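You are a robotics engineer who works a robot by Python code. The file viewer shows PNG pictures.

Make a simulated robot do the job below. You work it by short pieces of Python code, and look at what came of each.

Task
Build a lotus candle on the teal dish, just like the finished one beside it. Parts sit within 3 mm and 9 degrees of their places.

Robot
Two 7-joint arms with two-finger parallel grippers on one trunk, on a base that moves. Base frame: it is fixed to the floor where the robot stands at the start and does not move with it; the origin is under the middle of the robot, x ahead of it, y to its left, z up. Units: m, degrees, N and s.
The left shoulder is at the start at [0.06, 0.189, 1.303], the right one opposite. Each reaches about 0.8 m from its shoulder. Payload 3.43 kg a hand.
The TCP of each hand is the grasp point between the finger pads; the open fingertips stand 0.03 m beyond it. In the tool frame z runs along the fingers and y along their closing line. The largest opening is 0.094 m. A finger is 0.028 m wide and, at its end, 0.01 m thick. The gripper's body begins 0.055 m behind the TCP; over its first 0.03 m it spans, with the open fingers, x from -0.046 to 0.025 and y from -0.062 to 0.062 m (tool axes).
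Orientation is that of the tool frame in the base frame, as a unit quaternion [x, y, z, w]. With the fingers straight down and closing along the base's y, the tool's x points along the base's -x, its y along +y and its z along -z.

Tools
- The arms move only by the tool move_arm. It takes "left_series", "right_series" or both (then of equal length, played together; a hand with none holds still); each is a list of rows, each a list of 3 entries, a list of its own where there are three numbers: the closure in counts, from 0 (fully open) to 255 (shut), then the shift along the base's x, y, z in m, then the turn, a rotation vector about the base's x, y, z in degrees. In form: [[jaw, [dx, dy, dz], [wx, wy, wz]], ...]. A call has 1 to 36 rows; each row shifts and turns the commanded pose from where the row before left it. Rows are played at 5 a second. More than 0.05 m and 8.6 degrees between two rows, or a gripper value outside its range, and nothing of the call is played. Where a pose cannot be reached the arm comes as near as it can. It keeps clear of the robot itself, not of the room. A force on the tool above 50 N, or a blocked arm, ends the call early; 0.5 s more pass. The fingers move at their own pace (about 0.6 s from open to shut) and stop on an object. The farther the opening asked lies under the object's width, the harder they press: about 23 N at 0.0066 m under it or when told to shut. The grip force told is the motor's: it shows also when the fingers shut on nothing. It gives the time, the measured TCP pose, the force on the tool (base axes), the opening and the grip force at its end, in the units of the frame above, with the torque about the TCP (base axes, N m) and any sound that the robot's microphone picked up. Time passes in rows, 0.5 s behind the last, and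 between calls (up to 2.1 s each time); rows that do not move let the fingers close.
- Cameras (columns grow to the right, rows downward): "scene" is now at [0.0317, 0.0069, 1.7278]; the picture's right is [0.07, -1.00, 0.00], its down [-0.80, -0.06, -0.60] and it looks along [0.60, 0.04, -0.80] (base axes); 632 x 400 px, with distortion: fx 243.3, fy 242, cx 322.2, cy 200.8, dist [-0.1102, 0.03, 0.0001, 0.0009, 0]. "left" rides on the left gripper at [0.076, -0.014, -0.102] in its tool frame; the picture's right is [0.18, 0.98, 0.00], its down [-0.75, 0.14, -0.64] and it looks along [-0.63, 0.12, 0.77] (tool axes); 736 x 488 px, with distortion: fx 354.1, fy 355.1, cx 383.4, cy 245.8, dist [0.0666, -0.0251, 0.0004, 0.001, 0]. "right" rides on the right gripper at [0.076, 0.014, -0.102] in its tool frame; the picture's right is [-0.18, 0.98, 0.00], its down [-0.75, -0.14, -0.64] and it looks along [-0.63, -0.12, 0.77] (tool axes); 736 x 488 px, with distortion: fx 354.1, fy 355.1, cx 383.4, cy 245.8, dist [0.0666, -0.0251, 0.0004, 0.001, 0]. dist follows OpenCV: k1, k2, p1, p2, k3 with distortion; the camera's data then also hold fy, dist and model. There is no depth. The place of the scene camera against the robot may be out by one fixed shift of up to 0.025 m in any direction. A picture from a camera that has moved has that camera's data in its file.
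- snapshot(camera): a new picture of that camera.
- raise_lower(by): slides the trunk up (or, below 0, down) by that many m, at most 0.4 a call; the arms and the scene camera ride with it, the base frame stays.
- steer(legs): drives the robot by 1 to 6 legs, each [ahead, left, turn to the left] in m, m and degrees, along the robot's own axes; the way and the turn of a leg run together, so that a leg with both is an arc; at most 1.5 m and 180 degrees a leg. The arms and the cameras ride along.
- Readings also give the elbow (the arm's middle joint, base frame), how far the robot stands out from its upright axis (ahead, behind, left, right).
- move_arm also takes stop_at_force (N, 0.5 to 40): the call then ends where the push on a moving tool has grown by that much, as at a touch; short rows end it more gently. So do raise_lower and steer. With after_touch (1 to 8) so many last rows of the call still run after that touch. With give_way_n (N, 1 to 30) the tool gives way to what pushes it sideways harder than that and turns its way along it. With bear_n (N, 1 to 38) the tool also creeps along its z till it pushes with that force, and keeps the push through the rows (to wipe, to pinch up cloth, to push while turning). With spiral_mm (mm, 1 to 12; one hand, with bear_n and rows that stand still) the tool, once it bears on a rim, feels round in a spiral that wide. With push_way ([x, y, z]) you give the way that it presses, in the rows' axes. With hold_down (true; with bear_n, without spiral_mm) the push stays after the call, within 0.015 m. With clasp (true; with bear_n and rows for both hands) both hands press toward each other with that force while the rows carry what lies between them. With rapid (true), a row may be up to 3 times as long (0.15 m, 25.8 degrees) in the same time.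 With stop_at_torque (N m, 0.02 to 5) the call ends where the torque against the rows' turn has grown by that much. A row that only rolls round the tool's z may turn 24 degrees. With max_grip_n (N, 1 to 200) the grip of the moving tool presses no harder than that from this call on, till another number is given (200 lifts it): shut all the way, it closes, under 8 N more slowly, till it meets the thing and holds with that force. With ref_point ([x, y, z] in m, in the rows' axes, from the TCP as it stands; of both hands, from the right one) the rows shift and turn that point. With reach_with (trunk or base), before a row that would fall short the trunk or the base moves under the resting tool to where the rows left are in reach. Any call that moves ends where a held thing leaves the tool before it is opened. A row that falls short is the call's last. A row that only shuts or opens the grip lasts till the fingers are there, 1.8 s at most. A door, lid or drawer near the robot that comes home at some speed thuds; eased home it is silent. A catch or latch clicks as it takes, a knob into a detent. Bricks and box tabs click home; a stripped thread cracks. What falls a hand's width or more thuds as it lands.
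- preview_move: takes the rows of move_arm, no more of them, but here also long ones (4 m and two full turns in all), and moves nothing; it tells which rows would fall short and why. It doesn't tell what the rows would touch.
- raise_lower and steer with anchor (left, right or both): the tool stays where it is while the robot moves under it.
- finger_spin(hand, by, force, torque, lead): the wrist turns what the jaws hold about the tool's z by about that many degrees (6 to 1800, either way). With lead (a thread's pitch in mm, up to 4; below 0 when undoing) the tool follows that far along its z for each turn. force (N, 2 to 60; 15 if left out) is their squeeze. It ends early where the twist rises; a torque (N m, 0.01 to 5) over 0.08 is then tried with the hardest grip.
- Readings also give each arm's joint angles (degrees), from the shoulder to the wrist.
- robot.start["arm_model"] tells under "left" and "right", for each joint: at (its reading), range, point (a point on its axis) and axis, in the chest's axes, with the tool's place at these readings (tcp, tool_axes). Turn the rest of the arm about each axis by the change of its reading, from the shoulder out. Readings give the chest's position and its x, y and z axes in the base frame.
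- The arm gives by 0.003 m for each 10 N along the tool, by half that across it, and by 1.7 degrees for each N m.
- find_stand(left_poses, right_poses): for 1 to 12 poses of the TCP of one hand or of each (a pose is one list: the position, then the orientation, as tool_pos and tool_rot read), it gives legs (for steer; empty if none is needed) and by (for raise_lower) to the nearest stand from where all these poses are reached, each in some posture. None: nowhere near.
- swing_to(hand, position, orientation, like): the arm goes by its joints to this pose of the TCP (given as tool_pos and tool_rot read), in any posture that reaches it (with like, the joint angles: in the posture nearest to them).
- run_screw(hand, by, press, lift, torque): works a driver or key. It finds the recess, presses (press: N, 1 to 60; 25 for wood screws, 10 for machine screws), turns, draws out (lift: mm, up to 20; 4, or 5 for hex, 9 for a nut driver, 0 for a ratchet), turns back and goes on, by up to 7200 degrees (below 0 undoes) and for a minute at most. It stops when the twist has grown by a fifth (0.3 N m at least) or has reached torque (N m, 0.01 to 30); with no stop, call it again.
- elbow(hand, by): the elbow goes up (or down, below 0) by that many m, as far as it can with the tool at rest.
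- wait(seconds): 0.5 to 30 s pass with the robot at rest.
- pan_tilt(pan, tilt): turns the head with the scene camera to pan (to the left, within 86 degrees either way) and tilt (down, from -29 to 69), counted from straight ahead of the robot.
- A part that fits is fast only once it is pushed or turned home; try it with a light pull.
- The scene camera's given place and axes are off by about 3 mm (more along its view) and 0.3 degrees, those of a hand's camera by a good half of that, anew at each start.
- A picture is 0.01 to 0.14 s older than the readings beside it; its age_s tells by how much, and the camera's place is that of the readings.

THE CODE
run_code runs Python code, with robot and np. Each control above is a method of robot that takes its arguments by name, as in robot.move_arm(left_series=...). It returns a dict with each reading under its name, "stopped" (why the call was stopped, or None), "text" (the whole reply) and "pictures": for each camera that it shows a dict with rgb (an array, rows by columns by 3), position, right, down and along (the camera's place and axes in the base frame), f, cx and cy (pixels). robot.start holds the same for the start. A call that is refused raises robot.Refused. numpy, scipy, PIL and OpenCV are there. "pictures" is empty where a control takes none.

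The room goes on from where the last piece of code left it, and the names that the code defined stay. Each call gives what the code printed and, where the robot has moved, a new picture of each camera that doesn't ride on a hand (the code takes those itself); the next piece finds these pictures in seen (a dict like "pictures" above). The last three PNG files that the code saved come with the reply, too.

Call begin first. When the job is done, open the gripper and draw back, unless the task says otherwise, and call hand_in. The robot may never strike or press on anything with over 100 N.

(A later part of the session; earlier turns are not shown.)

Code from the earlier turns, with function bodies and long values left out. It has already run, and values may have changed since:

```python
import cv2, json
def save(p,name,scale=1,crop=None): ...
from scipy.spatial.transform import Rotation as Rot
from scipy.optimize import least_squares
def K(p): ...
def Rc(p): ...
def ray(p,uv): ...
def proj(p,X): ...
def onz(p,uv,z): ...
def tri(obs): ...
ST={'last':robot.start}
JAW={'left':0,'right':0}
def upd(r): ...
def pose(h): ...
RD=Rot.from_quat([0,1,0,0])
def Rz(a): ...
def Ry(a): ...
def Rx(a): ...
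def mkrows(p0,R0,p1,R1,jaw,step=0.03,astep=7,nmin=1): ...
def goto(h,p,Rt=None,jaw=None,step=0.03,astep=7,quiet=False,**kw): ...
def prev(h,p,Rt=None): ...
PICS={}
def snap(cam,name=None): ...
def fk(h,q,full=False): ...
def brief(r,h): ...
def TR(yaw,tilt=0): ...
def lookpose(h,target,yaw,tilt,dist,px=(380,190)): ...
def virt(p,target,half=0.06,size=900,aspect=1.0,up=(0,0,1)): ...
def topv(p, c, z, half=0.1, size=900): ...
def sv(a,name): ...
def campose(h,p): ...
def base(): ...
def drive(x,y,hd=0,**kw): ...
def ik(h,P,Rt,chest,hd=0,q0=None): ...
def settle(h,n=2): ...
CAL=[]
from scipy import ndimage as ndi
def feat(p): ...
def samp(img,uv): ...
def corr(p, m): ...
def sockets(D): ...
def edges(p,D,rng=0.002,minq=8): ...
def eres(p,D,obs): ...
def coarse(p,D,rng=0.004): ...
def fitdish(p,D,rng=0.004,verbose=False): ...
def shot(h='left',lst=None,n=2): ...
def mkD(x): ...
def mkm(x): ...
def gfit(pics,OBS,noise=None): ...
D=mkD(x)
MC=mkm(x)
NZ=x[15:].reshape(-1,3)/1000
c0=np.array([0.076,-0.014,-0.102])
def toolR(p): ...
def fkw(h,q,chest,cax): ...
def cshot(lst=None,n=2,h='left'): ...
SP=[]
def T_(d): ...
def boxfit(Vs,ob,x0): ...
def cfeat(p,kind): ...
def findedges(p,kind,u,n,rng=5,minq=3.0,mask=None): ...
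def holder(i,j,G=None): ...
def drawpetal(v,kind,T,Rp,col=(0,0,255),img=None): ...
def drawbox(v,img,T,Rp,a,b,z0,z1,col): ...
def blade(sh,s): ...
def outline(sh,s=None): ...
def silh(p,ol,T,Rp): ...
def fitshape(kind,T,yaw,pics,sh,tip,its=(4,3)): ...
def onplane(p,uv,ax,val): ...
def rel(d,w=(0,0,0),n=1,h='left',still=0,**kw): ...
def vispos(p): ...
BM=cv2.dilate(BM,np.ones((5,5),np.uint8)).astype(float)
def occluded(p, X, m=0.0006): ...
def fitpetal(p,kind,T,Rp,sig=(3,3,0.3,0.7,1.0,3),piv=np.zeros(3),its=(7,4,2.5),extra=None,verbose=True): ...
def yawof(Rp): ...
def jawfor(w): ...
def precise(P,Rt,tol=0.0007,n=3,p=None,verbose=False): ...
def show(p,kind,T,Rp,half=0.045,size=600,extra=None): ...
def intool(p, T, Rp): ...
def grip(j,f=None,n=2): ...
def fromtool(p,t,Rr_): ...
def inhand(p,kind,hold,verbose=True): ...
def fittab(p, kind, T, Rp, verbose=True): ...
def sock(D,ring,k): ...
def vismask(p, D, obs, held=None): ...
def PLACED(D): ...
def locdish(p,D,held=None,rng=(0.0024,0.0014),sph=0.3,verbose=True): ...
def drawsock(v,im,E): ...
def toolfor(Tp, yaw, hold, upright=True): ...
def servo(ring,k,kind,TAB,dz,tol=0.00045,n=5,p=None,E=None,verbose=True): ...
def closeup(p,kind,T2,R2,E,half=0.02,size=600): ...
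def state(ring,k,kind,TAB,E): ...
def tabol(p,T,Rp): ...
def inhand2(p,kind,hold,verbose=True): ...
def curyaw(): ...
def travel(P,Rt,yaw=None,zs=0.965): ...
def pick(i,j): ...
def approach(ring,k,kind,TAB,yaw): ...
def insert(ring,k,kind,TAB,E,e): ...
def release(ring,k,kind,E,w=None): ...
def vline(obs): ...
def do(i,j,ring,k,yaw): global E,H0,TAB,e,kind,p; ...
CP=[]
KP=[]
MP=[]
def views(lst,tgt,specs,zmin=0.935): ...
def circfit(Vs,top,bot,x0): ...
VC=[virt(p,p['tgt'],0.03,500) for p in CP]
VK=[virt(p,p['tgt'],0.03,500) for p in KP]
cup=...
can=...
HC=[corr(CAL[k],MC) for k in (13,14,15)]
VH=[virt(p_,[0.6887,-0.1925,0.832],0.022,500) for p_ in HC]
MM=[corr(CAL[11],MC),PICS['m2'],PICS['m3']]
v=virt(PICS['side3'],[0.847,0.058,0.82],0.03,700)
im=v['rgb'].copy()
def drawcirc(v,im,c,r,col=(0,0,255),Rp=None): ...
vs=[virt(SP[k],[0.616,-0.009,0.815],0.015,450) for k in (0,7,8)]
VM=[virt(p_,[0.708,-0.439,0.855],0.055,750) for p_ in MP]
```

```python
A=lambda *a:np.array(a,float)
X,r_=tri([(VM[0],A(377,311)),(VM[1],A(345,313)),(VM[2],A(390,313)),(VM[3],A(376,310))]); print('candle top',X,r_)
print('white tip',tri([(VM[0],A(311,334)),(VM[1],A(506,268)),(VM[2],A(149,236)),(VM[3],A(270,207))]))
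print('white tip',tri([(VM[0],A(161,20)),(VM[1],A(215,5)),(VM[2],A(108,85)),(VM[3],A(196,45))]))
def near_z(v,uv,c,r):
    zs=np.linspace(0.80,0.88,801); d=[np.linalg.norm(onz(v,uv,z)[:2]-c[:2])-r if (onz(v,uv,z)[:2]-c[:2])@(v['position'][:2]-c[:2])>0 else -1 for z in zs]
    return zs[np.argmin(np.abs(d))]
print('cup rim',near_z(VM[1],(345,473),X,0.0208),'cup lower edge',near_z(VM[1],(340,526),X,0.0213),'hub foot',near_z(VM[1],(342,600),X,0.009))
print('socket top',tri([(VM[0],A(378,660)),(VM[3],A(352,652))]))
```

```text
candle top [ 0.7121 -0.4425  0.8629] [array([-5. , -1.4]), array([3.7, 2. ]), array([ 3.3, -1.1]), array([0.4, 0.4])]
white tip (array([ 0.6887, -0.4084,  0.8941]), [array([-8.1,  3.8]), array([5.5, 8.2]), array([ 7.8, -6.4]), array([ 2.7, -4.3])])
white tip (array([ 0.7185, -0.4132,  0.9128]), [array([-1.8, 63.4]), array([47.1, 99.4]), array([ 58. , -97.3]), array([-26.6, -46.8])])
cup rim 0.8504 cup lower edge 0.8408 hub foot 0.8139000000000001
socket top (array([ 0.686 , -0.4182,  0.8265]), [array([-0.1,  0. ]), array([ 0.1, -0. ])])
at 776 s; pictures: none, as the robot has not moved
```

```python
def sfeat(p):
    if 'FS' not in p:
        a=ndi.gaussian_filter(np.asarray(p['rgb']).astype(float),(0.4,0.4,0)); p['FS']=(a[...,0]-a[...,2])/(a[...,0]+a[...,2]+15)*100
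    return p['FS']
def fitcyl(p,C,r,h,Rp=None,verbose=True,hi=42,freez=False):
    # C: centre of the top circle; silhouette = far half of top circle + near half of lower circle
    F=sfeat(p); C=np.array(C,float); Rp=Rot.identity() if Rp is None else Rp
    dv=Rp.inv().apply(C-p['position']); a0=np.arctan2(dv[1],dv[0]); an=a0+np.radians(np.r_[np.linspace(-85,85,25),np.linspace(110,250,20)])
    U=np.c_[np.cos(an),np.sin(an),0*an]; Z=np.r_[np.zeros(25),np.full(20,-h)]; P=Rp.apply(U*r+np.c_[0*Z,0*Z,Z]); Tn=Rp.apply(np.c_[-U[:,1],U[:,0],0*Z]); Uo=Rp.apply(U)
    x=np.zeros(4)
    def geo(x):
        X=C+np.r_[x[:2],x[3]*freez]/1000+P+Uo*x[2]/1000; u=proj(p,X); t=proj(p,X+Tn*0.001)-u; t/=np.linalg.norm(t,axis=1)[:,None]; n=np.c_[t[:,1],-t[:,0]]
        n*=np.sign(((proj(p,X+Uo*0.001)-u)*n).sum(1))[:,None]; return X,u,n
    for rng in (6,3):
        X,u,n=geo(x); ts=np.arange(-rng,rng+.01,0.2); pr=samp(F,u[:,None]+ts[None,:,None]*n[:,None]); g=-ndi.gaussian_filter1d(pr,3,axis=1,order=1,mode='nearest')*5
        kk=np.argmax(g,1); e=u+n*ts[kk][:,None]; ok=(g.max(1)>4)&(kk>1)&(kk<len(ts)-2)&(samp(F,e-2*n)>hi)&(samp(F,e+3*n)<hi+8)&~occluded(p,X,0.001)&(samp(BM,e)<0.1)
        def f(x):
            X,u,n=geo(x); return np.r_[((u-e)*n).sum(1)[ok],x[:2]*0.05,x[2]*0.5,x[3]*0.3]
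        s=least_squares(f,x,loss='soft_l1',f_scale=0.4); x=s.x
    if verbose: print('cyl',x.round(2),'n',ok[:25].sum(),ok[25:].sum(),'mad %.2f'%np.median(abs(s.fun[:-4])))
    return C+np.r_[x[:2],x[3]*freez]/1000
for p_ in CP: fitcyl(p_,cup[:3],0.0213,0.0095)
for p_ in KP: fitcyl(p_,can[:3],0.019,0.018)
# hub relative to sockets
for k_ in (0,2,4,6,8,9,16,17):
    q=corr(CAL[k_],MC); q['position']=q['position']+NZ[k_]; q['T']=q['position']-toolR(q).apply(c0); q['R']=toolR(q); q['w']=0.094
    im=topv(q,D['c'],0.8398,0.012,200); cv2.circle(im,(100,100),33,(0,0,255),1); CAL[k_]['hubim']=im
sv(np.hstack([CAL[k_]['hubim'] for k_ in (0,2,4,6,8,9,16,17)]),'b.png')
travel([0.64,-0.2,0.975],TR(-30),-30,zs=0.975)
r=upd(robot.raise_lower(by=0.035)); print(r['chest position'])
JAW['left']=jawfor(0.054); yw=25
travel([cup[0],cup[1],0.96],TR(yw),yw,zs=0.96)
p=precise([cup[0],cup[1],0.90],TR(yw),tol=0.0015,n=2)
C=fitcyl(p,cup[:3],0.0213,0.0095)
v=virt(p,C,0.05,600); im=v['rgb'].copy(); drawcirc(v,im,C,0.0213); drawcirc(v,im,C-[0,0,0.0095],0.0213); sv(np.hstack([v['rgb'],im]),'a.png')
```

```text
cyl [-0.48 -0.57 -0.92  0.  ] n 25 17 mad 0.28
cyl [-0.15  0.79 -0.36  0.  ] n 25 17 mad 0.40
cyl [-1.33 -0.06 -1.18  0.  ] n 19 10 mad 0.20
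cyl [ 0.07 -0.46 -0.53  0.  ] n 12 14 mad 0.19
cyl [ 0.05 -0.51 -0.56  0.  ] n 16 20 mad 0.14
cyl [-0.03  0.32 -0.45  0.  ] n 19 9 mad 0.19
left t 778.9 pos [ 0.6389 -0.2003  0.9745] F [-0.2, 1.3, 0.0] w 0.0935 g 0.0 J [-36.0, 53.3, -12.6, 109.9, 0.3, 29.4, 6.2]  
[0.2406, -0.1415, 1.24]
left t 783.0 pos [0.8477 0.059  0.9632] F [0.1, 0.7, 0.2] w 0.0543 g 0.0 J [1.4, 79.2, -16.4, 65.9, 0.2, 51.2, 23.4]  
cyl [-0.92  0.47 -0.79  0.  ] n 25 16 mad 0.27
at 787 s; pictures: scene, b.png, a.png
```

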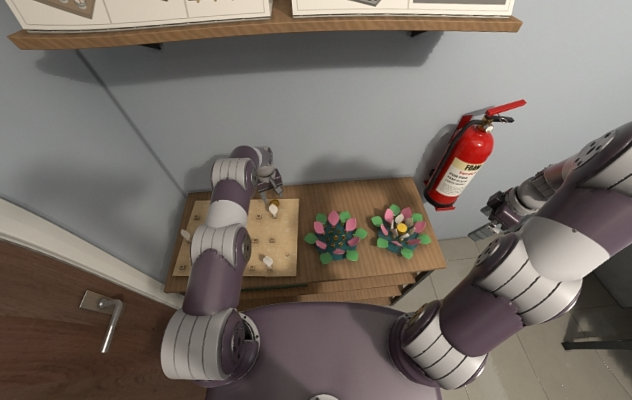

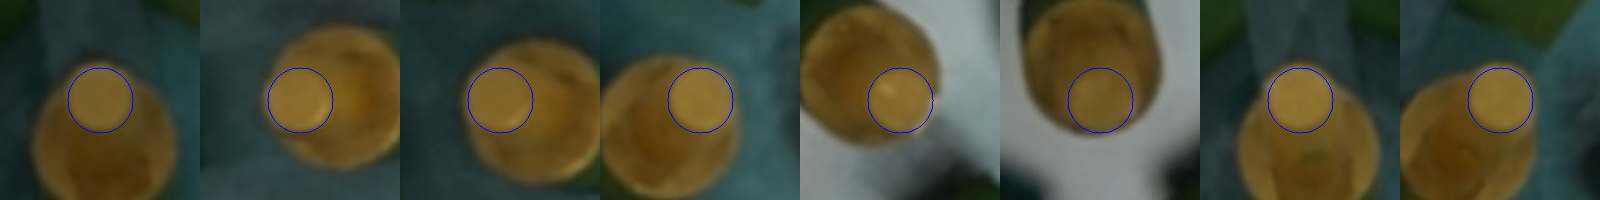

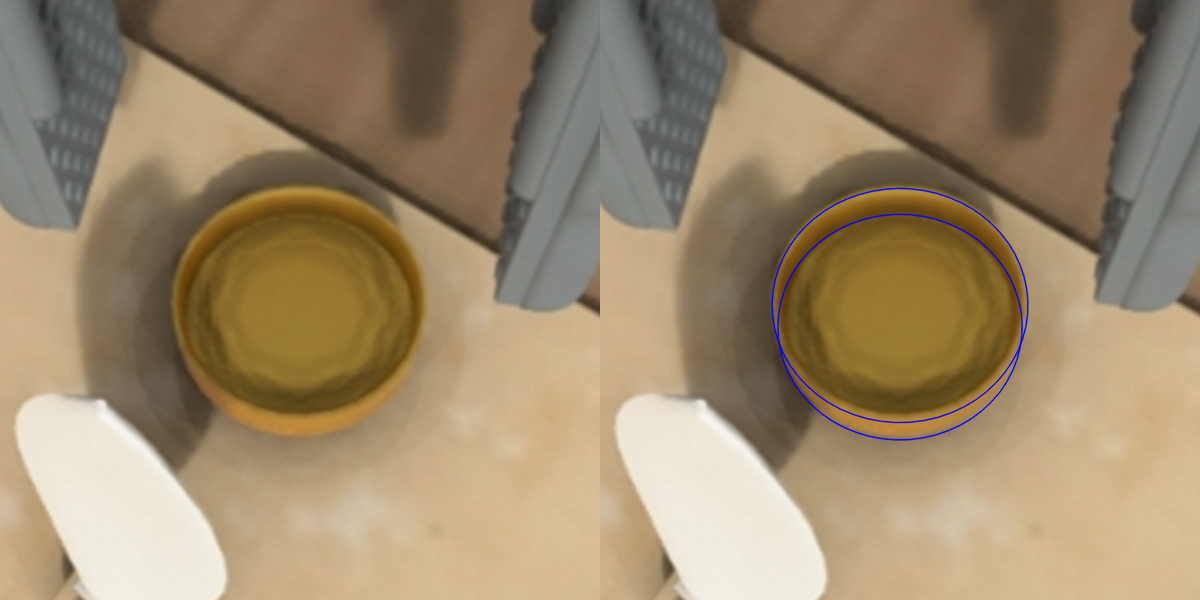

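```python
Pg=np.array([cup[0],cup[1],0.8485])
r=rel(Pg-p['T'],n=5,stop_at_force=3); print(r['stopped'])
def Ft(p): return p['R']*RD.inv()
for it in range(3):
    p=cshot(); C=fitcyl(p,cup[:3],0.0208,0.0095); o=Ft(p).inv().apply(C-p['T']); print(o*1000)
    if abs(o[1])<0.0005 and abs(o[0]+0.0006)<0.001: break
    rel(Ft(p).apply([(o[0]+0.0006)*0.8,o[1]*0.9,0]))
grip(255,6); r=grip(255,20); p=cshot(); brief(ST['last'],'left'); pc0=p
C=fitcyl(p,cup[:3],0.0208,0.0095); print(Ft(p).inv().apply(C-p['T'])*1000, Ft(p).inv().apply(cup[:3]-p['T'])*1000)
r=rel([0,0,0.015],n=5,stop_at_force=9); brief(r,'left')
rel([0,0,0.02],n=2); p=cshot()
zc=cup[2]-pc0['T'][2]
C=p['T']+Ft(p).apply([0,0,zc])
v=virt(p,C,0.03,750); im=v['rgb'].copy(); drawcirc(v,im,C,0.021); drawcirc(v,im,C-[0,0,0.0095],0.021); sv(np.hstack([v['rgb'],im]),'a.png'); save(p,'b.png',1.3)
```

```text
None
cyl [-1.   -0.09 -0.28  0.  ] n 23 15 mad 0.36
[ -1.8942  -0.934  -15.3339]
cyl [-1.36 -0.86 -0.3   0.  ] n 22 15 mad 0.25
[ -1.5931   0.6694 -15.2007]
cyl [-0.71 -0.58 -0.21  0.  ] n 22 16 mad 0.27
[  0.3886   0.246  -15.8058]
left t 795.3 pos [0.8462 0.0592 0.8473] F [0.1, 0.1, 0.9] w 0.0419 g 18.2 J [1.3, 96.1, -13.1, 48.6, -0.2, 48.3, 24.1]  
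cyl [-1.27 -0.02  0.09  0.  ] n 13 13 mad 0.35
[  0.4063   0.3224 -16.3122] [  1.5612  -0.1975 -16.3138]
left t 796.7 pos [0.8461 0.0574 0.8629] F [-0.2, -1.0, -0.7] w 0.0419 g 17.7 J [1.1, 92.9, -12.8, 52.0, -0.2, 47.8, 24.3]
at 798 s; pictures: scene, a.png, b.png
```

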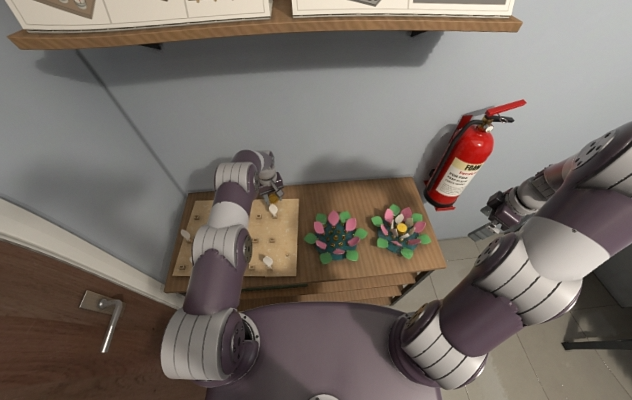

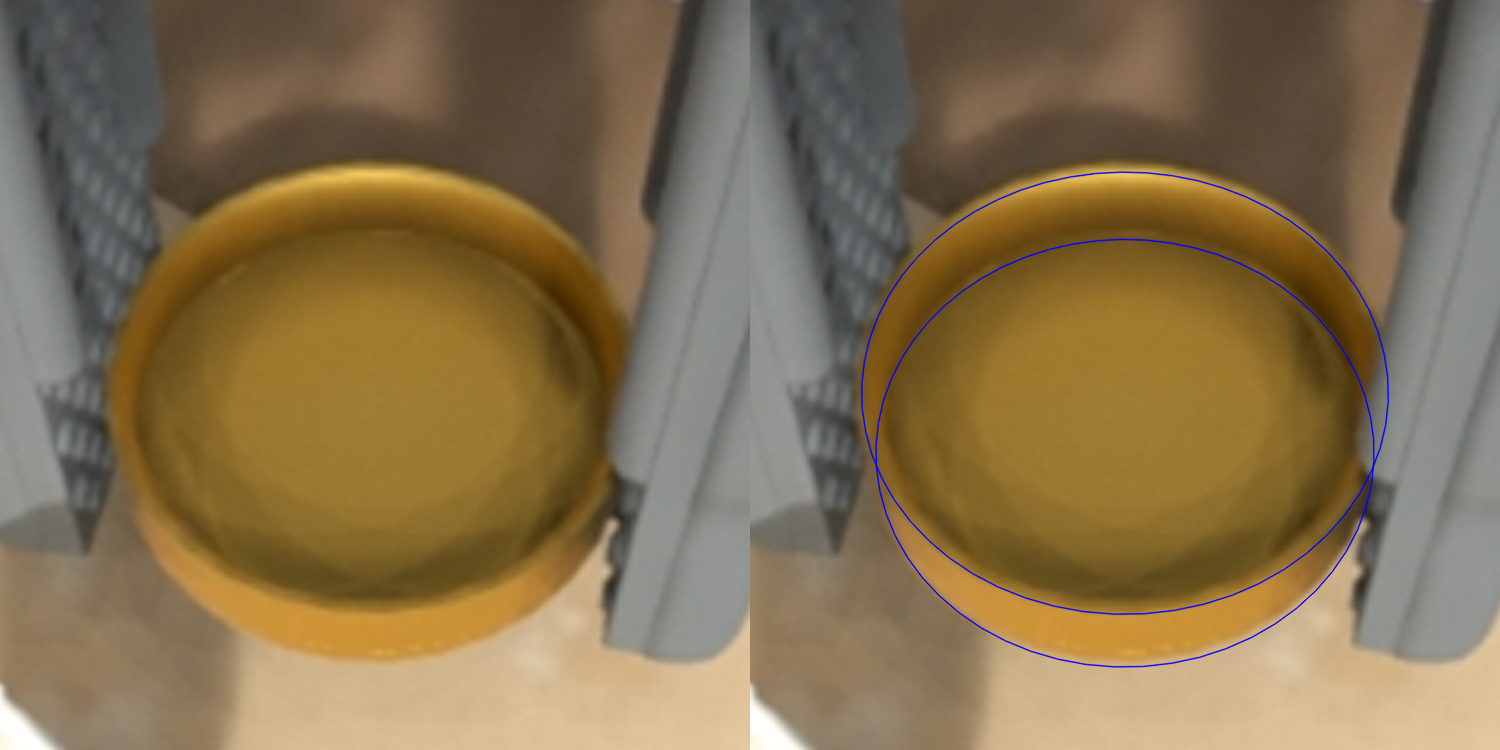

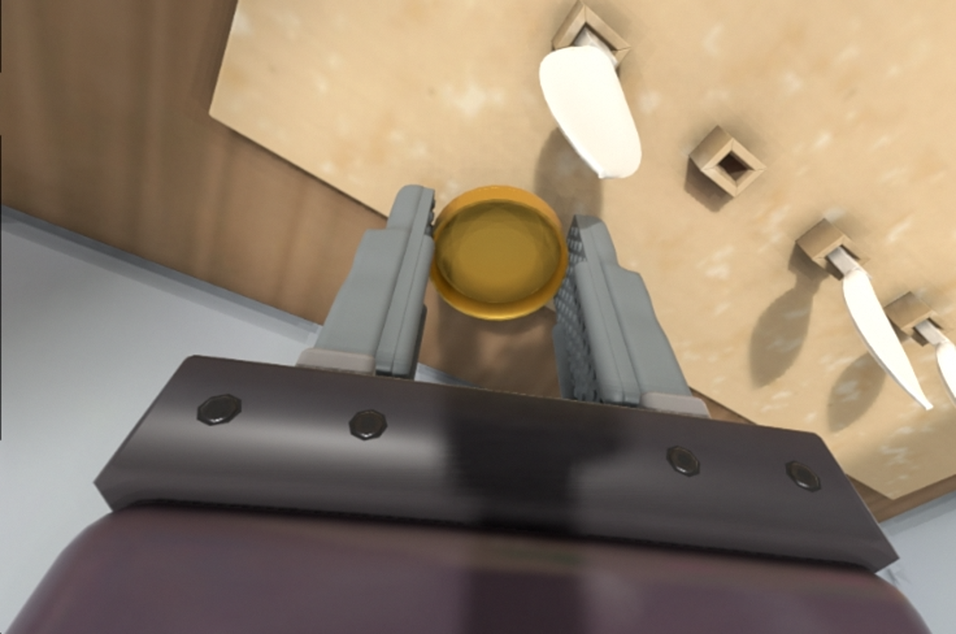

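```python
_vm=vismask; CYL=[]   # list of (centre of bottom, radius, height) in world, set before locdish
def vismask(p,D,obs,held=None):
    obs=_vm(p,D,obs,held)
    if not obs or not CYL: return obs
    m=np.zeros((488,736),np.uint8); a=np.linspace(0,2*np.pi,30)
    for C,r_,h in CYL:
        P=np.r_[np.c_[r_*np.cos(a),r_*np.sin(a),0*a],np.c_[r_*np.cos(a),r_*np.sin(a),0*a+h]]+C
        cv2.fillPoly(m,[cv2.convexHull(np.round(proj(p,P)).astype(np.int32))],1)
    m=cv2.dilate(m,np.ones((5,5),np.uint8)).astype(float)
    return [o for o in obs if samp(m,o[2][None])[0]<0.1]
HUB=[(np.r_[D['c'],0.815],0.009,0.015),(np.r_[D['c'],0.829],0.005,0.011)]
def cylstate(off,cyls,E,static):
    p=cshot(n=3); B=p['T']+Ft(p).apply(off); CYL[:]=static+[(B+[0,0,z0],r_,h) for z0,r_,h in cyls]
    E,obs=locdish(p,E,verbose=False); e=np.r_[E['c'],0]-np.r_[B[:2],0]; F=np.array(ST['last']['left_contact_force'])
    print('  bottom z %.4f'%B[2],'err',(e[:2]*1000).round(2),'n',len(obs),'dish',((np.array(E['c'])-D['c'])*1000).round(2),'F',F,'tilt',(Ft(p).apply([0,0,1])[:2]*57.3).round(2))
    return p,B,E,e,F
def cylservo(off,cyls,z,E,static,tol=0.0004,n=5):
    for it in range(n+1):
        p,B,E,e,F=cylstate(off,cyls,E,static); e[2]=z-B[2]
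        if (np.linalg.norm(e[:2])<tol and abs(e[2])<0.0012) or it==n: return p,B,E,e,F
        d=e*(0.85 if np.linalg.norm(e)<0.0015 else 1); rel(d,n=int(np.ceil(np.linalg.norm(d)/0.008)))
OFF=np.array([0.00085,0.0001,-0.0366]); CUPC=[(0.0105,0.0213,0.0098),(0,0.009,0.011)]
travel([D['c'][0],D['c'][1],0.96],TR(-24),-24,zs=0.96)
p=precise([D['c'][0],D['c'][1],0.905],TR(-24),tol=0.003,n=1)
p,B,E,e,F=cylservo(OFF,CUPC,0.852,D,HUB,tol=0.001,n=2)
p,B,E,e,F=cylservo(OFF,CUPC,0.8425,E,HUB)
v=virt(p,B,0.06,700); im=v['rgb'].copy(); drawsock(v,im,E); drawcirc(v,im,B+[0,0,0.0203],0.021); drawcirc(v,im,B,0.005); drawcirc(v,im,np.r_[E['c'],0.8398],0.004,(255,0,0)); sv(np.hstack([v['rgb'],im]),'a.png')
```

```text
left t 801.9 pos [ 0.6854 -0.19    0.958 ] F [-0.6, 0.5, 0.6] w 0.0419 g 17.4 J [-31.6, 58.8, -2.2, 93.7, -0.1, 29.6, 8.2]  
  bottom z 0.8688 err [-3.4   1.96] n 22 dish [-0.44  0.35] F [-0.3  0.6 -0.5] tilt [-0.04 -0.05]
  bottom z 0.8527 err [-0.77 -0.95] n 23 dish [0.24 0.69] F [ 1.2 -0.8  0.5] tilt [-0.07 -0.16]
  bottom z 0.8528 err [-0.65 -0.09] n 23 dish [-0.32  0.01] F [ 0.9  0.  -1. ] tilt [-0.08 -0.07]
  bottom z 0.8528 err [-0.64 -0.12] n 22 dish [-0.32 -0.01] F [ 0.4 -0.7 -0.6] tilt [-0.08 -0.07]
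  bottom z 0.8440 err [-0.67  0.82] n 22 dish [-0.27  0.5 ] F [ 0.1 -0.6  0.3] tilt [-0.09 -0.15]
  bottom z 0.8427 err [1.03 0.56] n 21 dish [0.39 0.45] F [ 1.1 -0.4 -0.2] tilt [-0.08 -0.07]
  bottom z 0.8427 err [-0.36  0.45] n 22 dish [-0.11 -0.13] F [ 0.  -0.4 -0.5] tilt [-0.07 -0.06]
  bottom z 0.8413 err [-0.42 -0.58] n 22 dish [-0.72  0.25] F [-0.7 -1.1 -0.8] tilt [-0.15 -0.08]
  bottom z 0.8425 err [-0.27  0.26] n 23 dish [-0.65  0.21] F [0.6 0.1 0.1] tilt [-0.06  0.01]
at 815 s; pictures: scene, a.png
```

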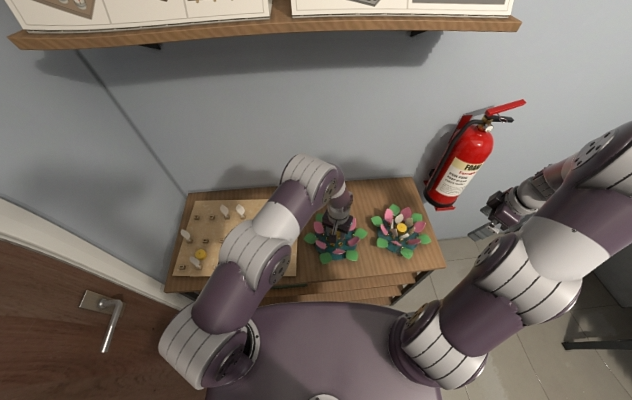

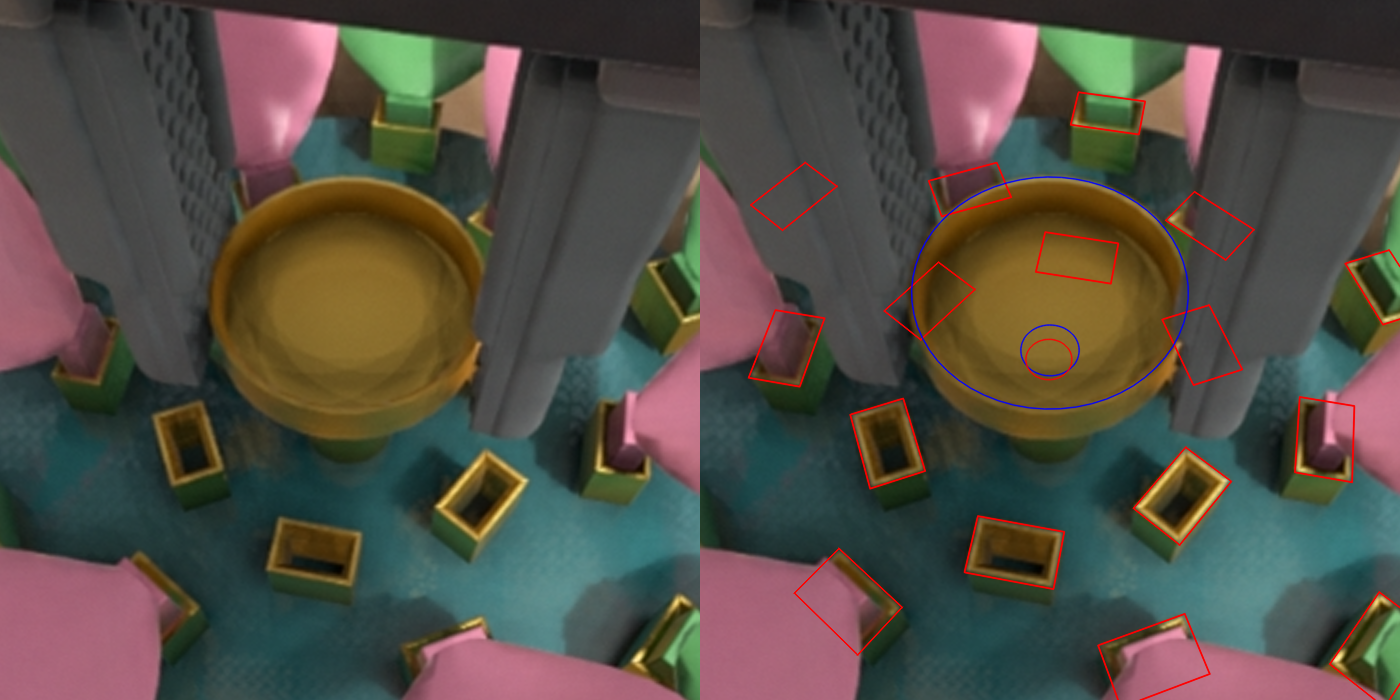

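```python
r=rel([e[0]*0.5,e[1]*0.5,-0.008],n=5,stop_at_force=3); print(r['stopped'])
p,B,E,e,F=cylstate(OFF,CUPC,E,HUB)
if B[2]<0.8365:
    G=F.copy(); G[np.abs(G)<0.9]=0
    r=rel([G[0]*0.00012,G[1]*0.00012,0.8275-B[2]],n=6,stop_at_force=4); print(r['stopped'])
    p,B,E,e,F=cylstate(OFF,CUPC,E,HUB)
v=virt(p,B,0.05,600); im=v['rgb'].copy(); drawsock(v,im,E); drawcirc(v,im,B+[0,0,0.0203],0.021); sv(np.hstack([v['rgb'],im]),'a.png')
```

```text
stopped in row 5 (left hand): the force on the tool changed by as much as was asked; the commanded pose now lies on the row's line, as far along as the tool got
  bottom z 0.8367 err [-0.52 -0.3 ] n 20 dish [-0.2  -0.15] F [ 0.3 -2.  -1.2] tilt [-0.09 -0.05]
at 818 s; pictures: scene, a.png
```

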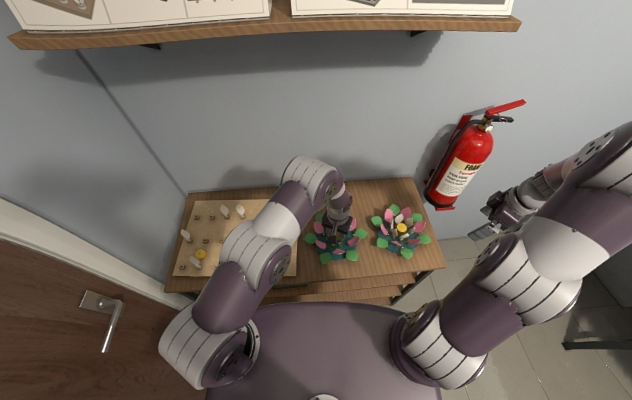

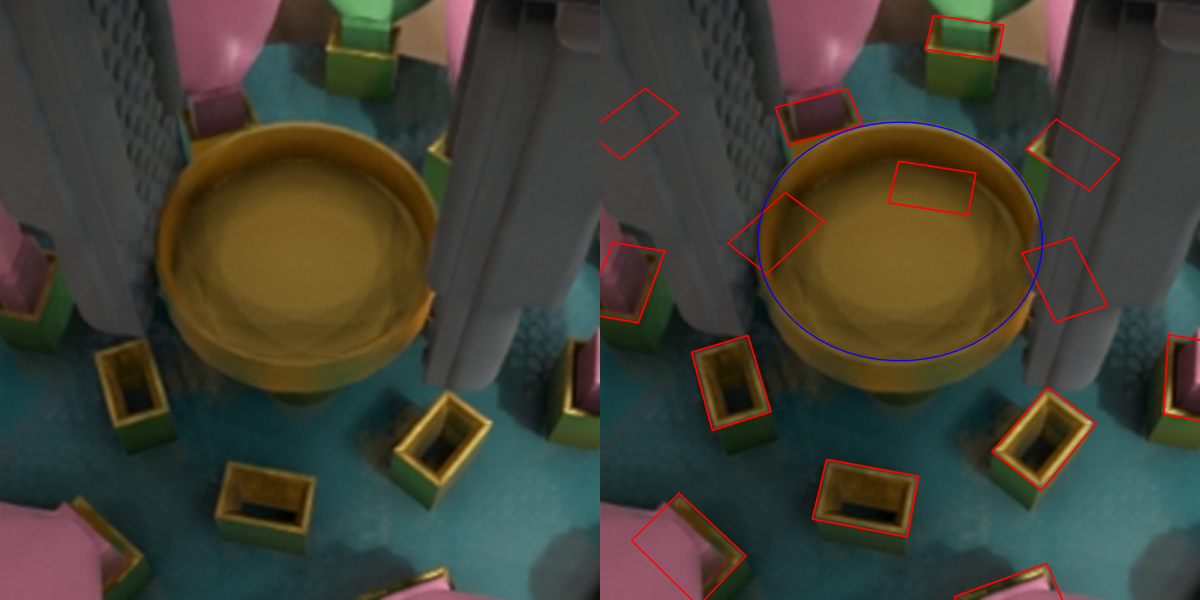

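```python
for it in range(3):
    G=F.copy(); G[np.abs(G)<0.9]=0
    r=rel([G[0]*0.00015-0.0002*(it==0),G[1]*0.00015,0.8280-B[2]],n=6,stop_at_force=4); print(r['stopped'])
    p,B,E,e,F=cylstate(OFF,CUPC,E,HUB)
    if B[2]<0.8305: break
v=virt(p,B,0.05,600); im=v['rgb'].copy(); drawsock(v,im,E); drawcirc(v,im,B+[0,0,0.0203],0.021); sv(np.hstack([v['rgb'],im]),'a.png')
```

```text
stopped in row 6 (left hand): the force on the tool changed by as much as was asked; the commanded pose now lies on the row's line, as far along as the tool got
  bottom z 0.8307 err [ 0.56 -0.2 ] n 17 dish [ 1.07 -0.14] F [0.5 0.6 0.4] tilt [-0.11 -0.11]
stopped in row 6 (left hand): the force on the tool changed by as much as was asked; the commanded pose now lies on the row's line, as far along as the tool got
  bottom z 0.8304 err [ 0.01 -0.47] n 18 dish [0.81 0.01] F [ 0.3 -3.1 -1.3] tilt [-0.2   0.11]
at 822 s; pictures: scene, a.png
```

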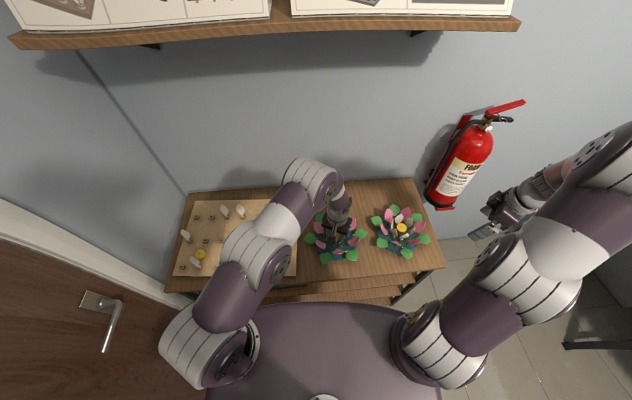

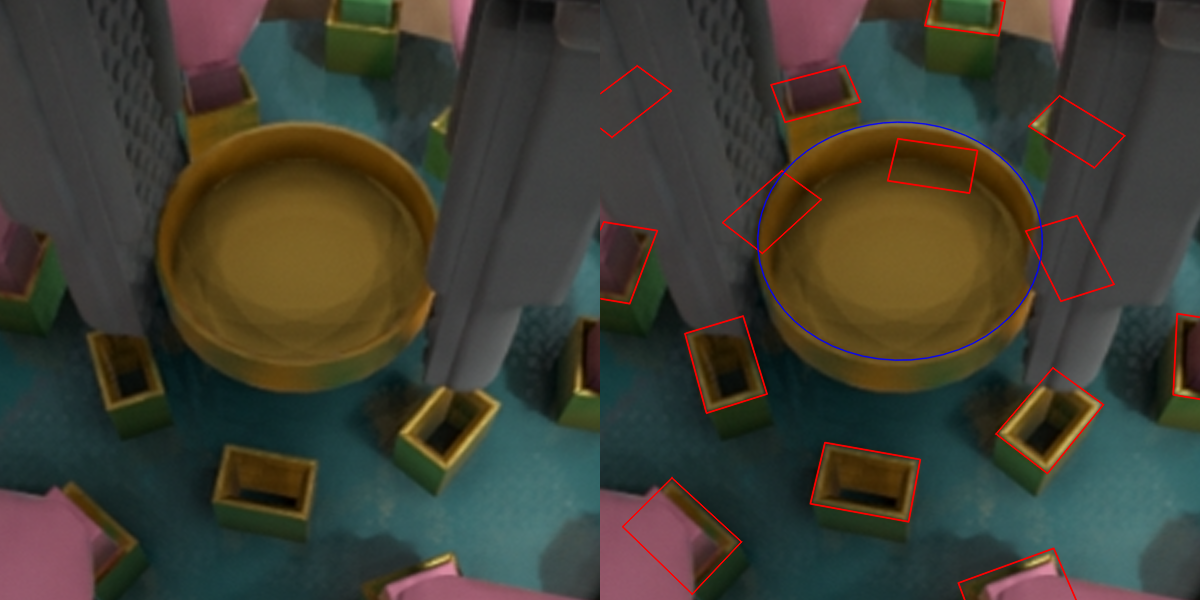

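```python
rel([0,-0.0003,0]); r=grip(jawfor(0.050)); brief(r,'left')
r=rel([0,0,0.06],n=5,stop_at_force=4); print(r['stopped'])
p=cshot(); CUPS=[(np.r_[D['c'],0.8405],0.0213,0.010),(np.r_[D['c'],0.815],0.009,0.026)]; CYL[:]=CUPS
E,obs=locdish(p,D); v=virt(p,np.r_[E['c'],0.845],0.05,500); im=v['rgb'].copy(); drawsock(v,im,E); drawcirc(v,im,np.r_[E['c'],0.8504],0.021); sv(np.hstack([v['rgb'],im]),'a.png')
yw=25; JAW['left']=jawfor(0.048)
travel([can[0],can[1],0.96],TR(yw),yw,zs=0.96)
p=precise([can[0],can[1],0.925],TR(yw),tol=0.0015,n=2)
r=rel(np.array([can[0],can[1],0.8505])-p['T'],n=7,stop_at_force=3); print(r['stopped'])
for it in range(3):
    p=cshot(); C=fitcyl(p,can[:3],0.0187,0.018); o=Ft(p).inv().apply(C-p['T']); print(o*1000)
    if abs(o[1])<0.0007 and abs(o[0])<0.0012 and abs(o[2]+0.0205)<0.001: break
    rel(Ft(p).apply([o[0]*0.8,o[1]*0.9,(o[2]+0.0205)*0.8]))
v=virt(p,C,0.05,500); im=v['rgb'].copy(); drawcirc(v,im,C,0.019); drawcirc(v,im,C-[0,0,0.018],0.019); sv(np.hstack([v['rgb'],im]),'b.png')
```

```text
left t 823.5 pos [ 0.6898 -0.1905  0.8667] F [0.0, -0.2, 0.6] w 0.0497 g 0.1 J [-31.3, 71.9, 0.4, 83.3, 0.1, 24.3, 7.4]  
None
dish [ 0.16 -0.04  0.03] n 30 mad 0.13
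left t 832.5 pos [0.6157 0.3146 0.9569] F [-0.1, 0.2, 0.4] w 0.0479 g 0.0 J [40.5, 49.8, 7.5, 99.9, 1.0, 22.6, -16.3]  
None
cyl [-0.53  0.44 -0.27  0.  ] n 22 12 mad 0.18
[ -0.4093   1.0139 -20.638 ]
cyl [-0.79 -0.29 -0.16  0.  ] n 22 13 mad 0.16
[ -0.2659  -0.0146 -21.5773]
cyl [-0.85 -0.26 -0.14  0.  ] n 22 12 mad 0.18
[ -0.304   -0.0027 -21.5782]
at 842 s; pictures: scene, a.png, b.png
```

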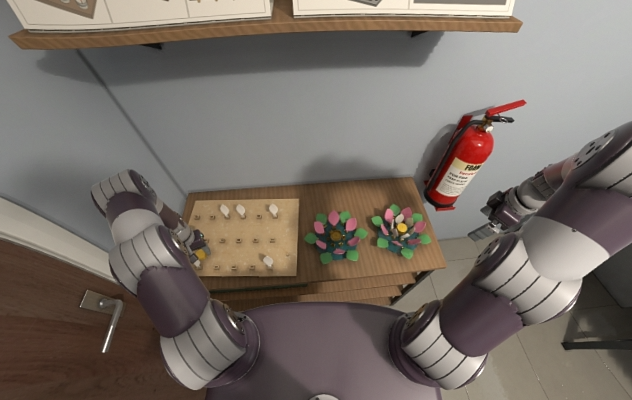

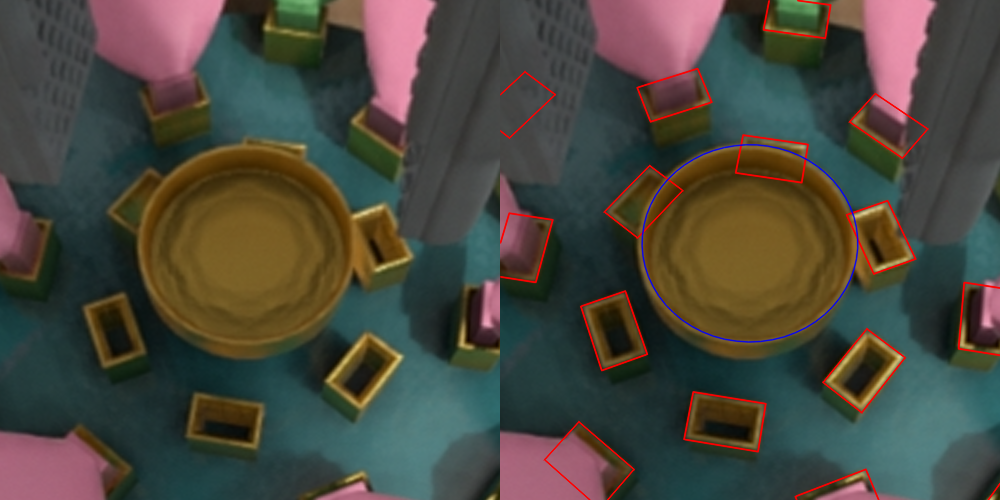

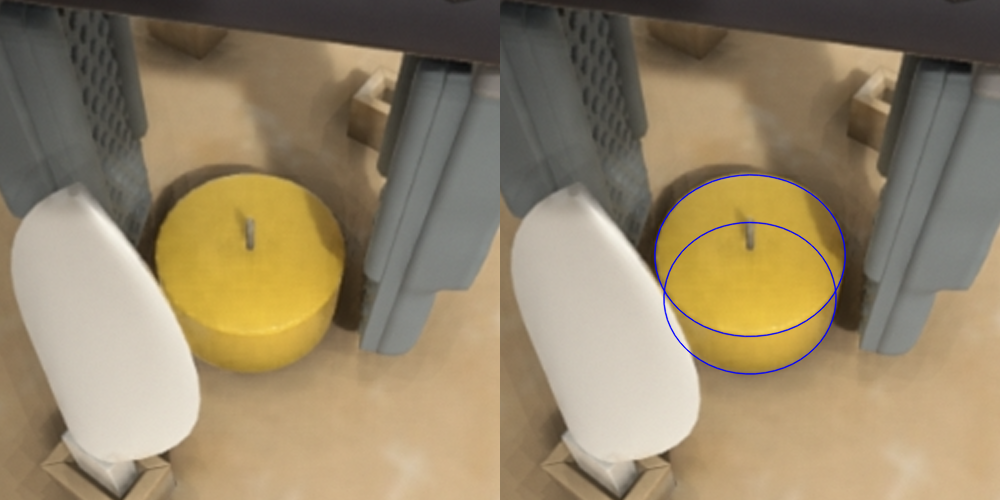

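```python
rel([0,0,-0.0015]); grip(255,6); r=grip(255,14); pc0=cshot(); brief(ST['last'],'left')
zc=can[2]-pc0['T'][2]; print(zc)
r=rel([0,0,0.012],n=4,stop_at_force=8); rel([0,0,0.09],n=6); p=cshot(); print(p['w'])
C=fitcyl(p,p['T']+Ft(p).apply([0,0,zc]),0.0187,0.018); o=Ft(p).inv().apply(C-p['T']); print(o*1000)
v=virt(p,C,0.03,600); im=v['rgb'].copy(); drawcirc(v,im,C,0.019); drawcirc(v,im,C-[0,0,0.018],0.019); sv(np.hstack([v['rgb'],im]),'b.png')
OFF=o-[0,0,0.0183]; CANC=[(0,0.019,0.0185)]
travel([D['c'][0],D['c'][1],0.96],TR(-24),-24,zs=0.96)
p=precise([D['c'][0],D['c'][1],0.915],TR(-24),tol=0.003,n=1)
p,B,E,e,F=cylservo(OFF,CANC,0.862,D,CUPS,tol=0.001,n=2)
p,B,E,e,F=cylservo(OFF,CANC,0.8535,E,CUPS)
v=virt(p,B,0.04,600); im=v['rgb'].copy(); drawsock(v,im,E); drawcirc(v,im,B+[0,0,0.0183],0.019); drawcirc(v,im,B,0.019); drawcirc(v,im,np.r_[E['c'],0.8504],0.021,(255,0,0)); sv(np.hstack([v['rgb'],im]),'a.png')
```

```text
left t 844.3 pos [0.62   0.3167 0.8503] F [1.1, 0.5, -0.4] w 0.0368 g 12.8 J [40.1, 66.4, 10.4, 87.4, -0.8, 15.7, -13.7]  
-0.019563217645806708
0.0368
cyl [0.05 0.46 0.03 0.  ] n 7 12 mad 0.18
[  0.2419   0.39   -19.5649]
left t 852.5 pos [ 0.6881 -0.1925  0.961 ] F [0.5, 1.4, -0.2] w 0.0368 g 12.4 J [-31.4, 53.6, 8.4, 86.3, 0.5, 31.2, 7.3]  
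  bottom z 0.8773 err [ 1.1  -0.71] n 21 dish [0.09 0.09] F [ 0.2  0.5 -0.2] tilt [0.12 0.23]
  bottom z 0.8611 err [0.57 0.59] n 23 dish [ 0.28 -0.44] F [0.4 1.  0. ] tilt [0.02 0.23]
  bottom z 0.8611 err [0.58 0.57] n 23 dish [ 0.3 -0.4] F [ 0.4  0.9 -0.3] tilt [0.02 0.23]
  bottom z 0.8538 err [0.36 1.99] n 23 dish [-0.18  0.44] F [-0.2 -0.5  0.5] tilt [0.1  0.21]
  bottom z 0.8539 err [-0.41 -0.18] n 23 dish [0.29 0.94] F [ 0.  -0.7 -0.8] tilt [ 0.13 -0.44]
  bottom z 0.8528 err [-0.44 -0.33] n 22 dish [-0.49  0.92] F [ 0.   0.1 -0.5] tilt [ 0.22 -0.33]
  bottom z 0.8534 err [-0.44 -0.32] n 23 dish [0.13 0.81] F [ 0.4  0.6 -1. ] tilt [ 0.1  -0.41]
  bottom z 0.8536 err [ 0.64 -0.41] n 23 dish [-0.11  0.31] F [-0.2 -0.9  0. ] tilt [ 0.13 -0.45]
at 865 s; pictures: scene, b.png, a.png
```

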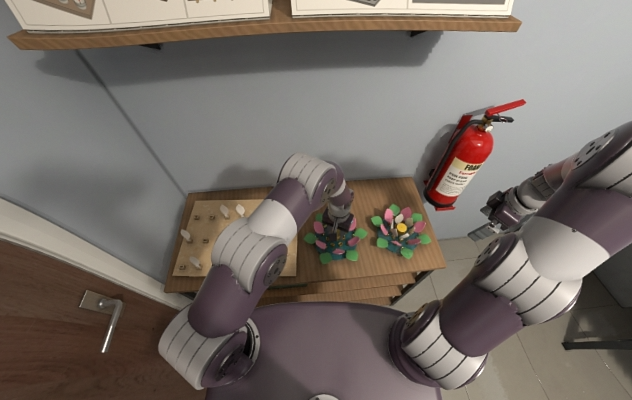

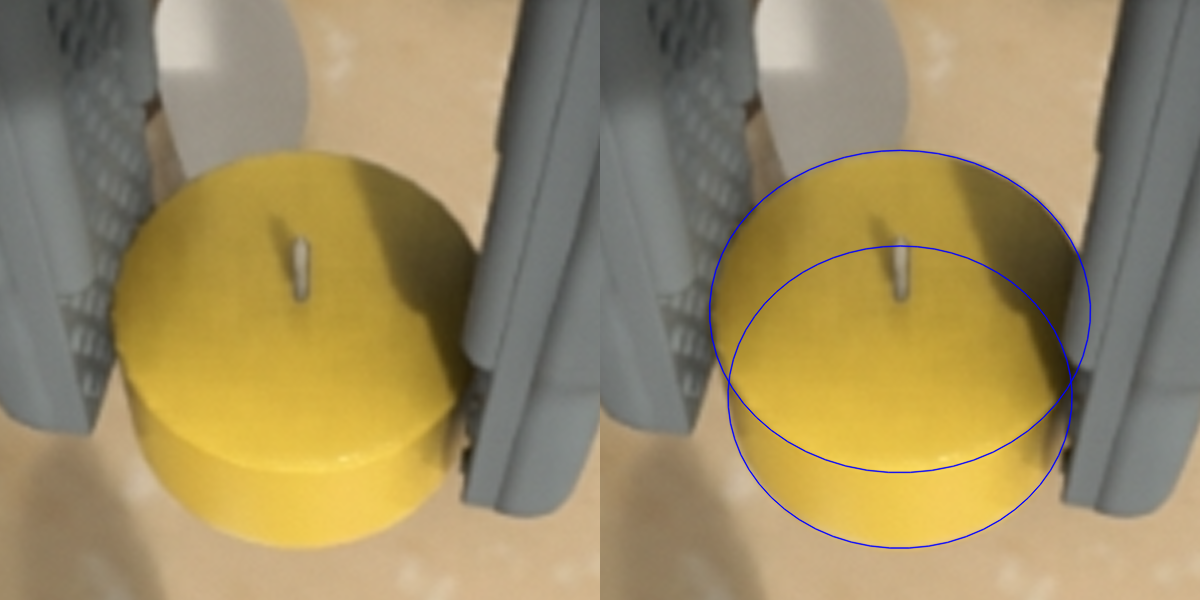

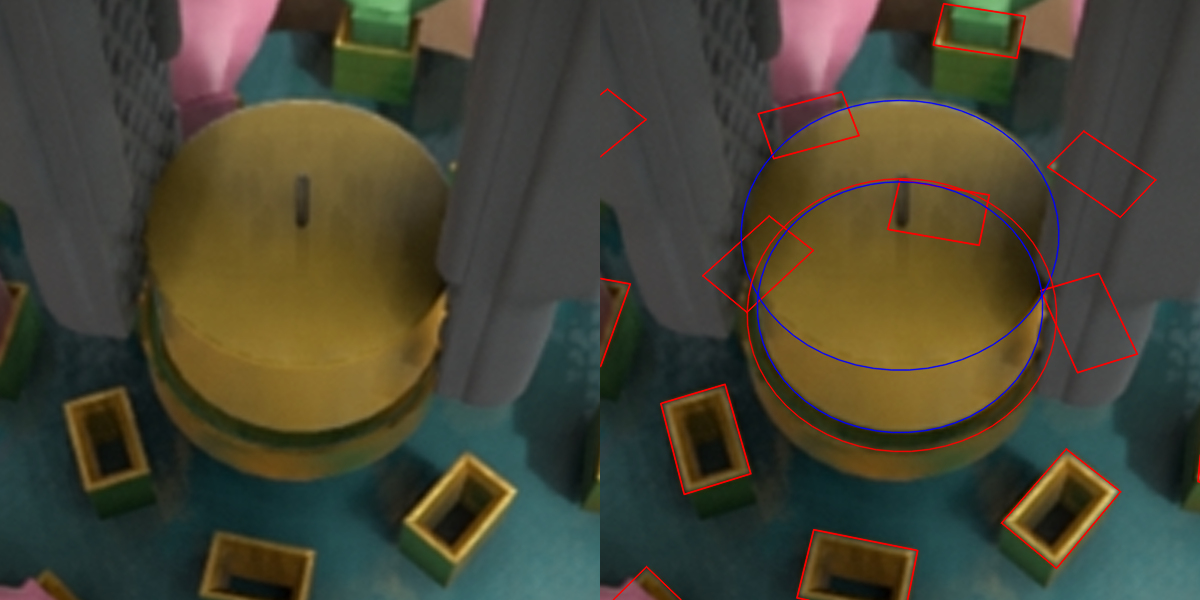

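```python
d=Ft(p).apply([0.0003,0.0008,0])
r=rel([d[0],d[1],-0.007],n=5,stop_at_force=3); print(r['stopped'])
p,B,E,e,F=cylstate(OFF,CANC,E,CUPS)
if B[2]<0.8485:
    G=F.copy(); G[np.abs(G)<0.9]=0
    r=rel([G[0]*0.00012,G[1]*0.00012,0.8425-B[2]],n=4,stop_at_force=3); print(r['stopped'])
    p,B,E,e,F=cylstate(OFF,CANC,E,CUPS)
v=virt(p,B,0.04,600); im=v['rgb'].copy(); drawsock(v,im,E); drawcirc(v,im,B+[0,0,0.0183],0.019); drawcirc(v,im,np.r_[E['c'],0.8504],0.021,(255,0,0)); sv(np.hstack([v['rgb'],im]),'a.png')
```

```text
None
  bottom z 0.8475 err [ 0.03 -0.8 ] n 22 dish [0.46 0.29] F [-0.9  0.6 -0.1] tilt [ 0.14 -0.33]
stopped in row 4 (left hand): the force on the tool changed by as much as was asked; the commanded pose now lies on the row's line, as far along as the tool got
  bottom z 0.8440 err [-0.04 -1.23] n 22 dish [ 0.6  -0.02] F [-0.2  0.1  0.3] tilt [ 0.08 -0.38]
at 869 s; pictures: scene, a.png
```

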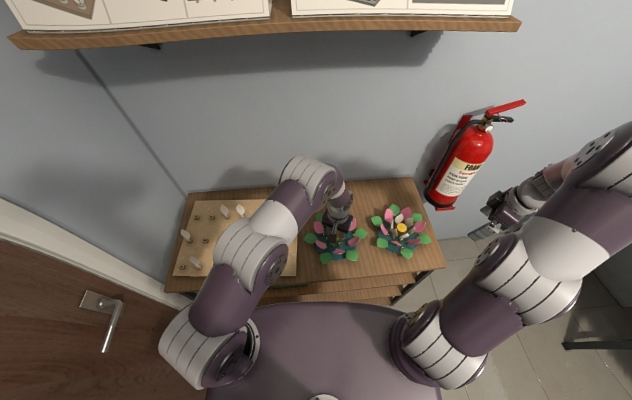

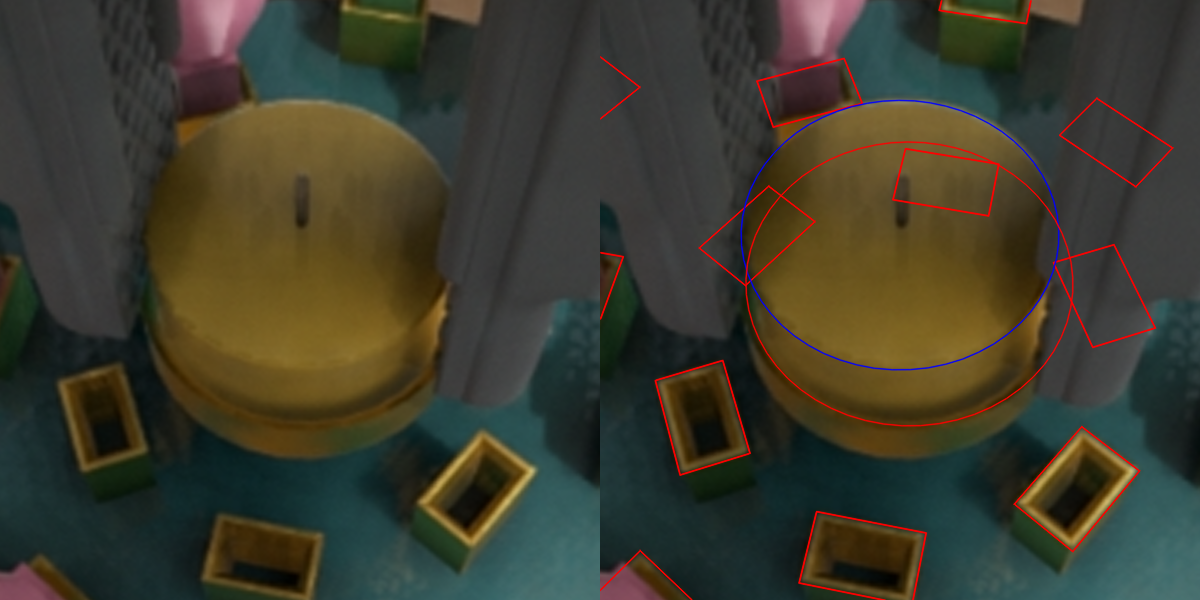

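```python
rel([0,-0.0007,0.0003]); r=grip(jawfor(0.046)); brief(r,'left')
r=rel([0,0,0.06],n=5,stop_at_force=4); print(r['stopped'])
p=cshot(); CUPS=CUPS+[(np.r_[D['c'],0.845],0.019,0.018)]; CYL[:]=CUPS
E,obs=locdish(p,D); v=virt(p,np.r_[E['c'],0.85],0.05,500); im=v['rgb'].copy(); drawsock(v,im,E); drawcirc(v,im,np.r_[E['c'],0.8629],0.019); sv(np.hstack([v['rgb'],im]),'a.png')
WT=4.0
def wtool(T,Rp):
    F=Rp*Ry(WT)*Rz(90); return T+Rp.apply([0.0109,0,0.058])+F.apply([0,0,0.029]),F*RD
T0=holder(0,0); R0=Rz(1.2); P,Rt=wtool(T0,R0); print(P)
travel(P+[0.005,0,0],Rt,91,zs=0.965)
r=grip(255,23); brief(r,'left'); p=cshot(); save(p,'b.png',2,(200,60,560,330))
r=grip(jawfor(0.014)); brief(r,'left')
p=precise(P+Rt.apply([0,0,-0.033]),Rt,tol=0.001,n=3,verbose=True)
T1,R1,x,n=fitpetal(p,'W',T0,R0); v=virt(p,T0+[0.006,0,0.035],0.03,600); sv(np.hstack([v['rgb'],drawpetal(v,'W',T0,R0)]),'c.png')
```

```text
left t 869.9 pos [ 0.689  -0.1922  0.8818] F [0.9, -0.8, -0.9] w 0.0458 g 0.1 J [-31.4, 64.7, 10.4, 78.6, -0.1, 26.5, 7.8]  
None
dish [ 0.43 -0.69 -0.01] n 28 mad 0.11
[0.5879 0.0489 0.8985]
left t 877.2 pos [0.595  0.0526 0.9647] F [0.3, -0.2, 0.7] w 0.0458 g 0.0 J [0.9, 32.3, 24.1, 115.6, -0.6, 11.6, 91.4]  
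left t 878.0 pos [0.5964 0.0525 0.9644] F [0.2, 0.3, -0.3] w 0.0 g 16.3 J [0.9, 32.5, 24.0, 115.5, -0.1, 11.8, 90.8]  
left t 879.3 pos [0.5964 0.0527 0.9648] F [0.4, -0.9, 0.5] w 0.0139 g 0.1 J [0.9, 32.4, 24.0, 115.5, -0.3, 11.9, 91.0]  
  err [ -5.4  -2.8 -32.6] [-0.16  0.07 -0.11]
  err [ 0.9  1.1 -0.5] [-0.14  0.02 -0.11]
  err [0.  1.3 0. ] [0.32 0.03 0.4 ]
  err [-0.  -0.6  0.8] [-0.24  0.01 -0.12]
fit W [-1.19  0.43 -0.01 -0.1  -0.14 -0.34] n 25 mad 0.55
at 883 s; pictures: scene, a.png, b.png, c.png
```

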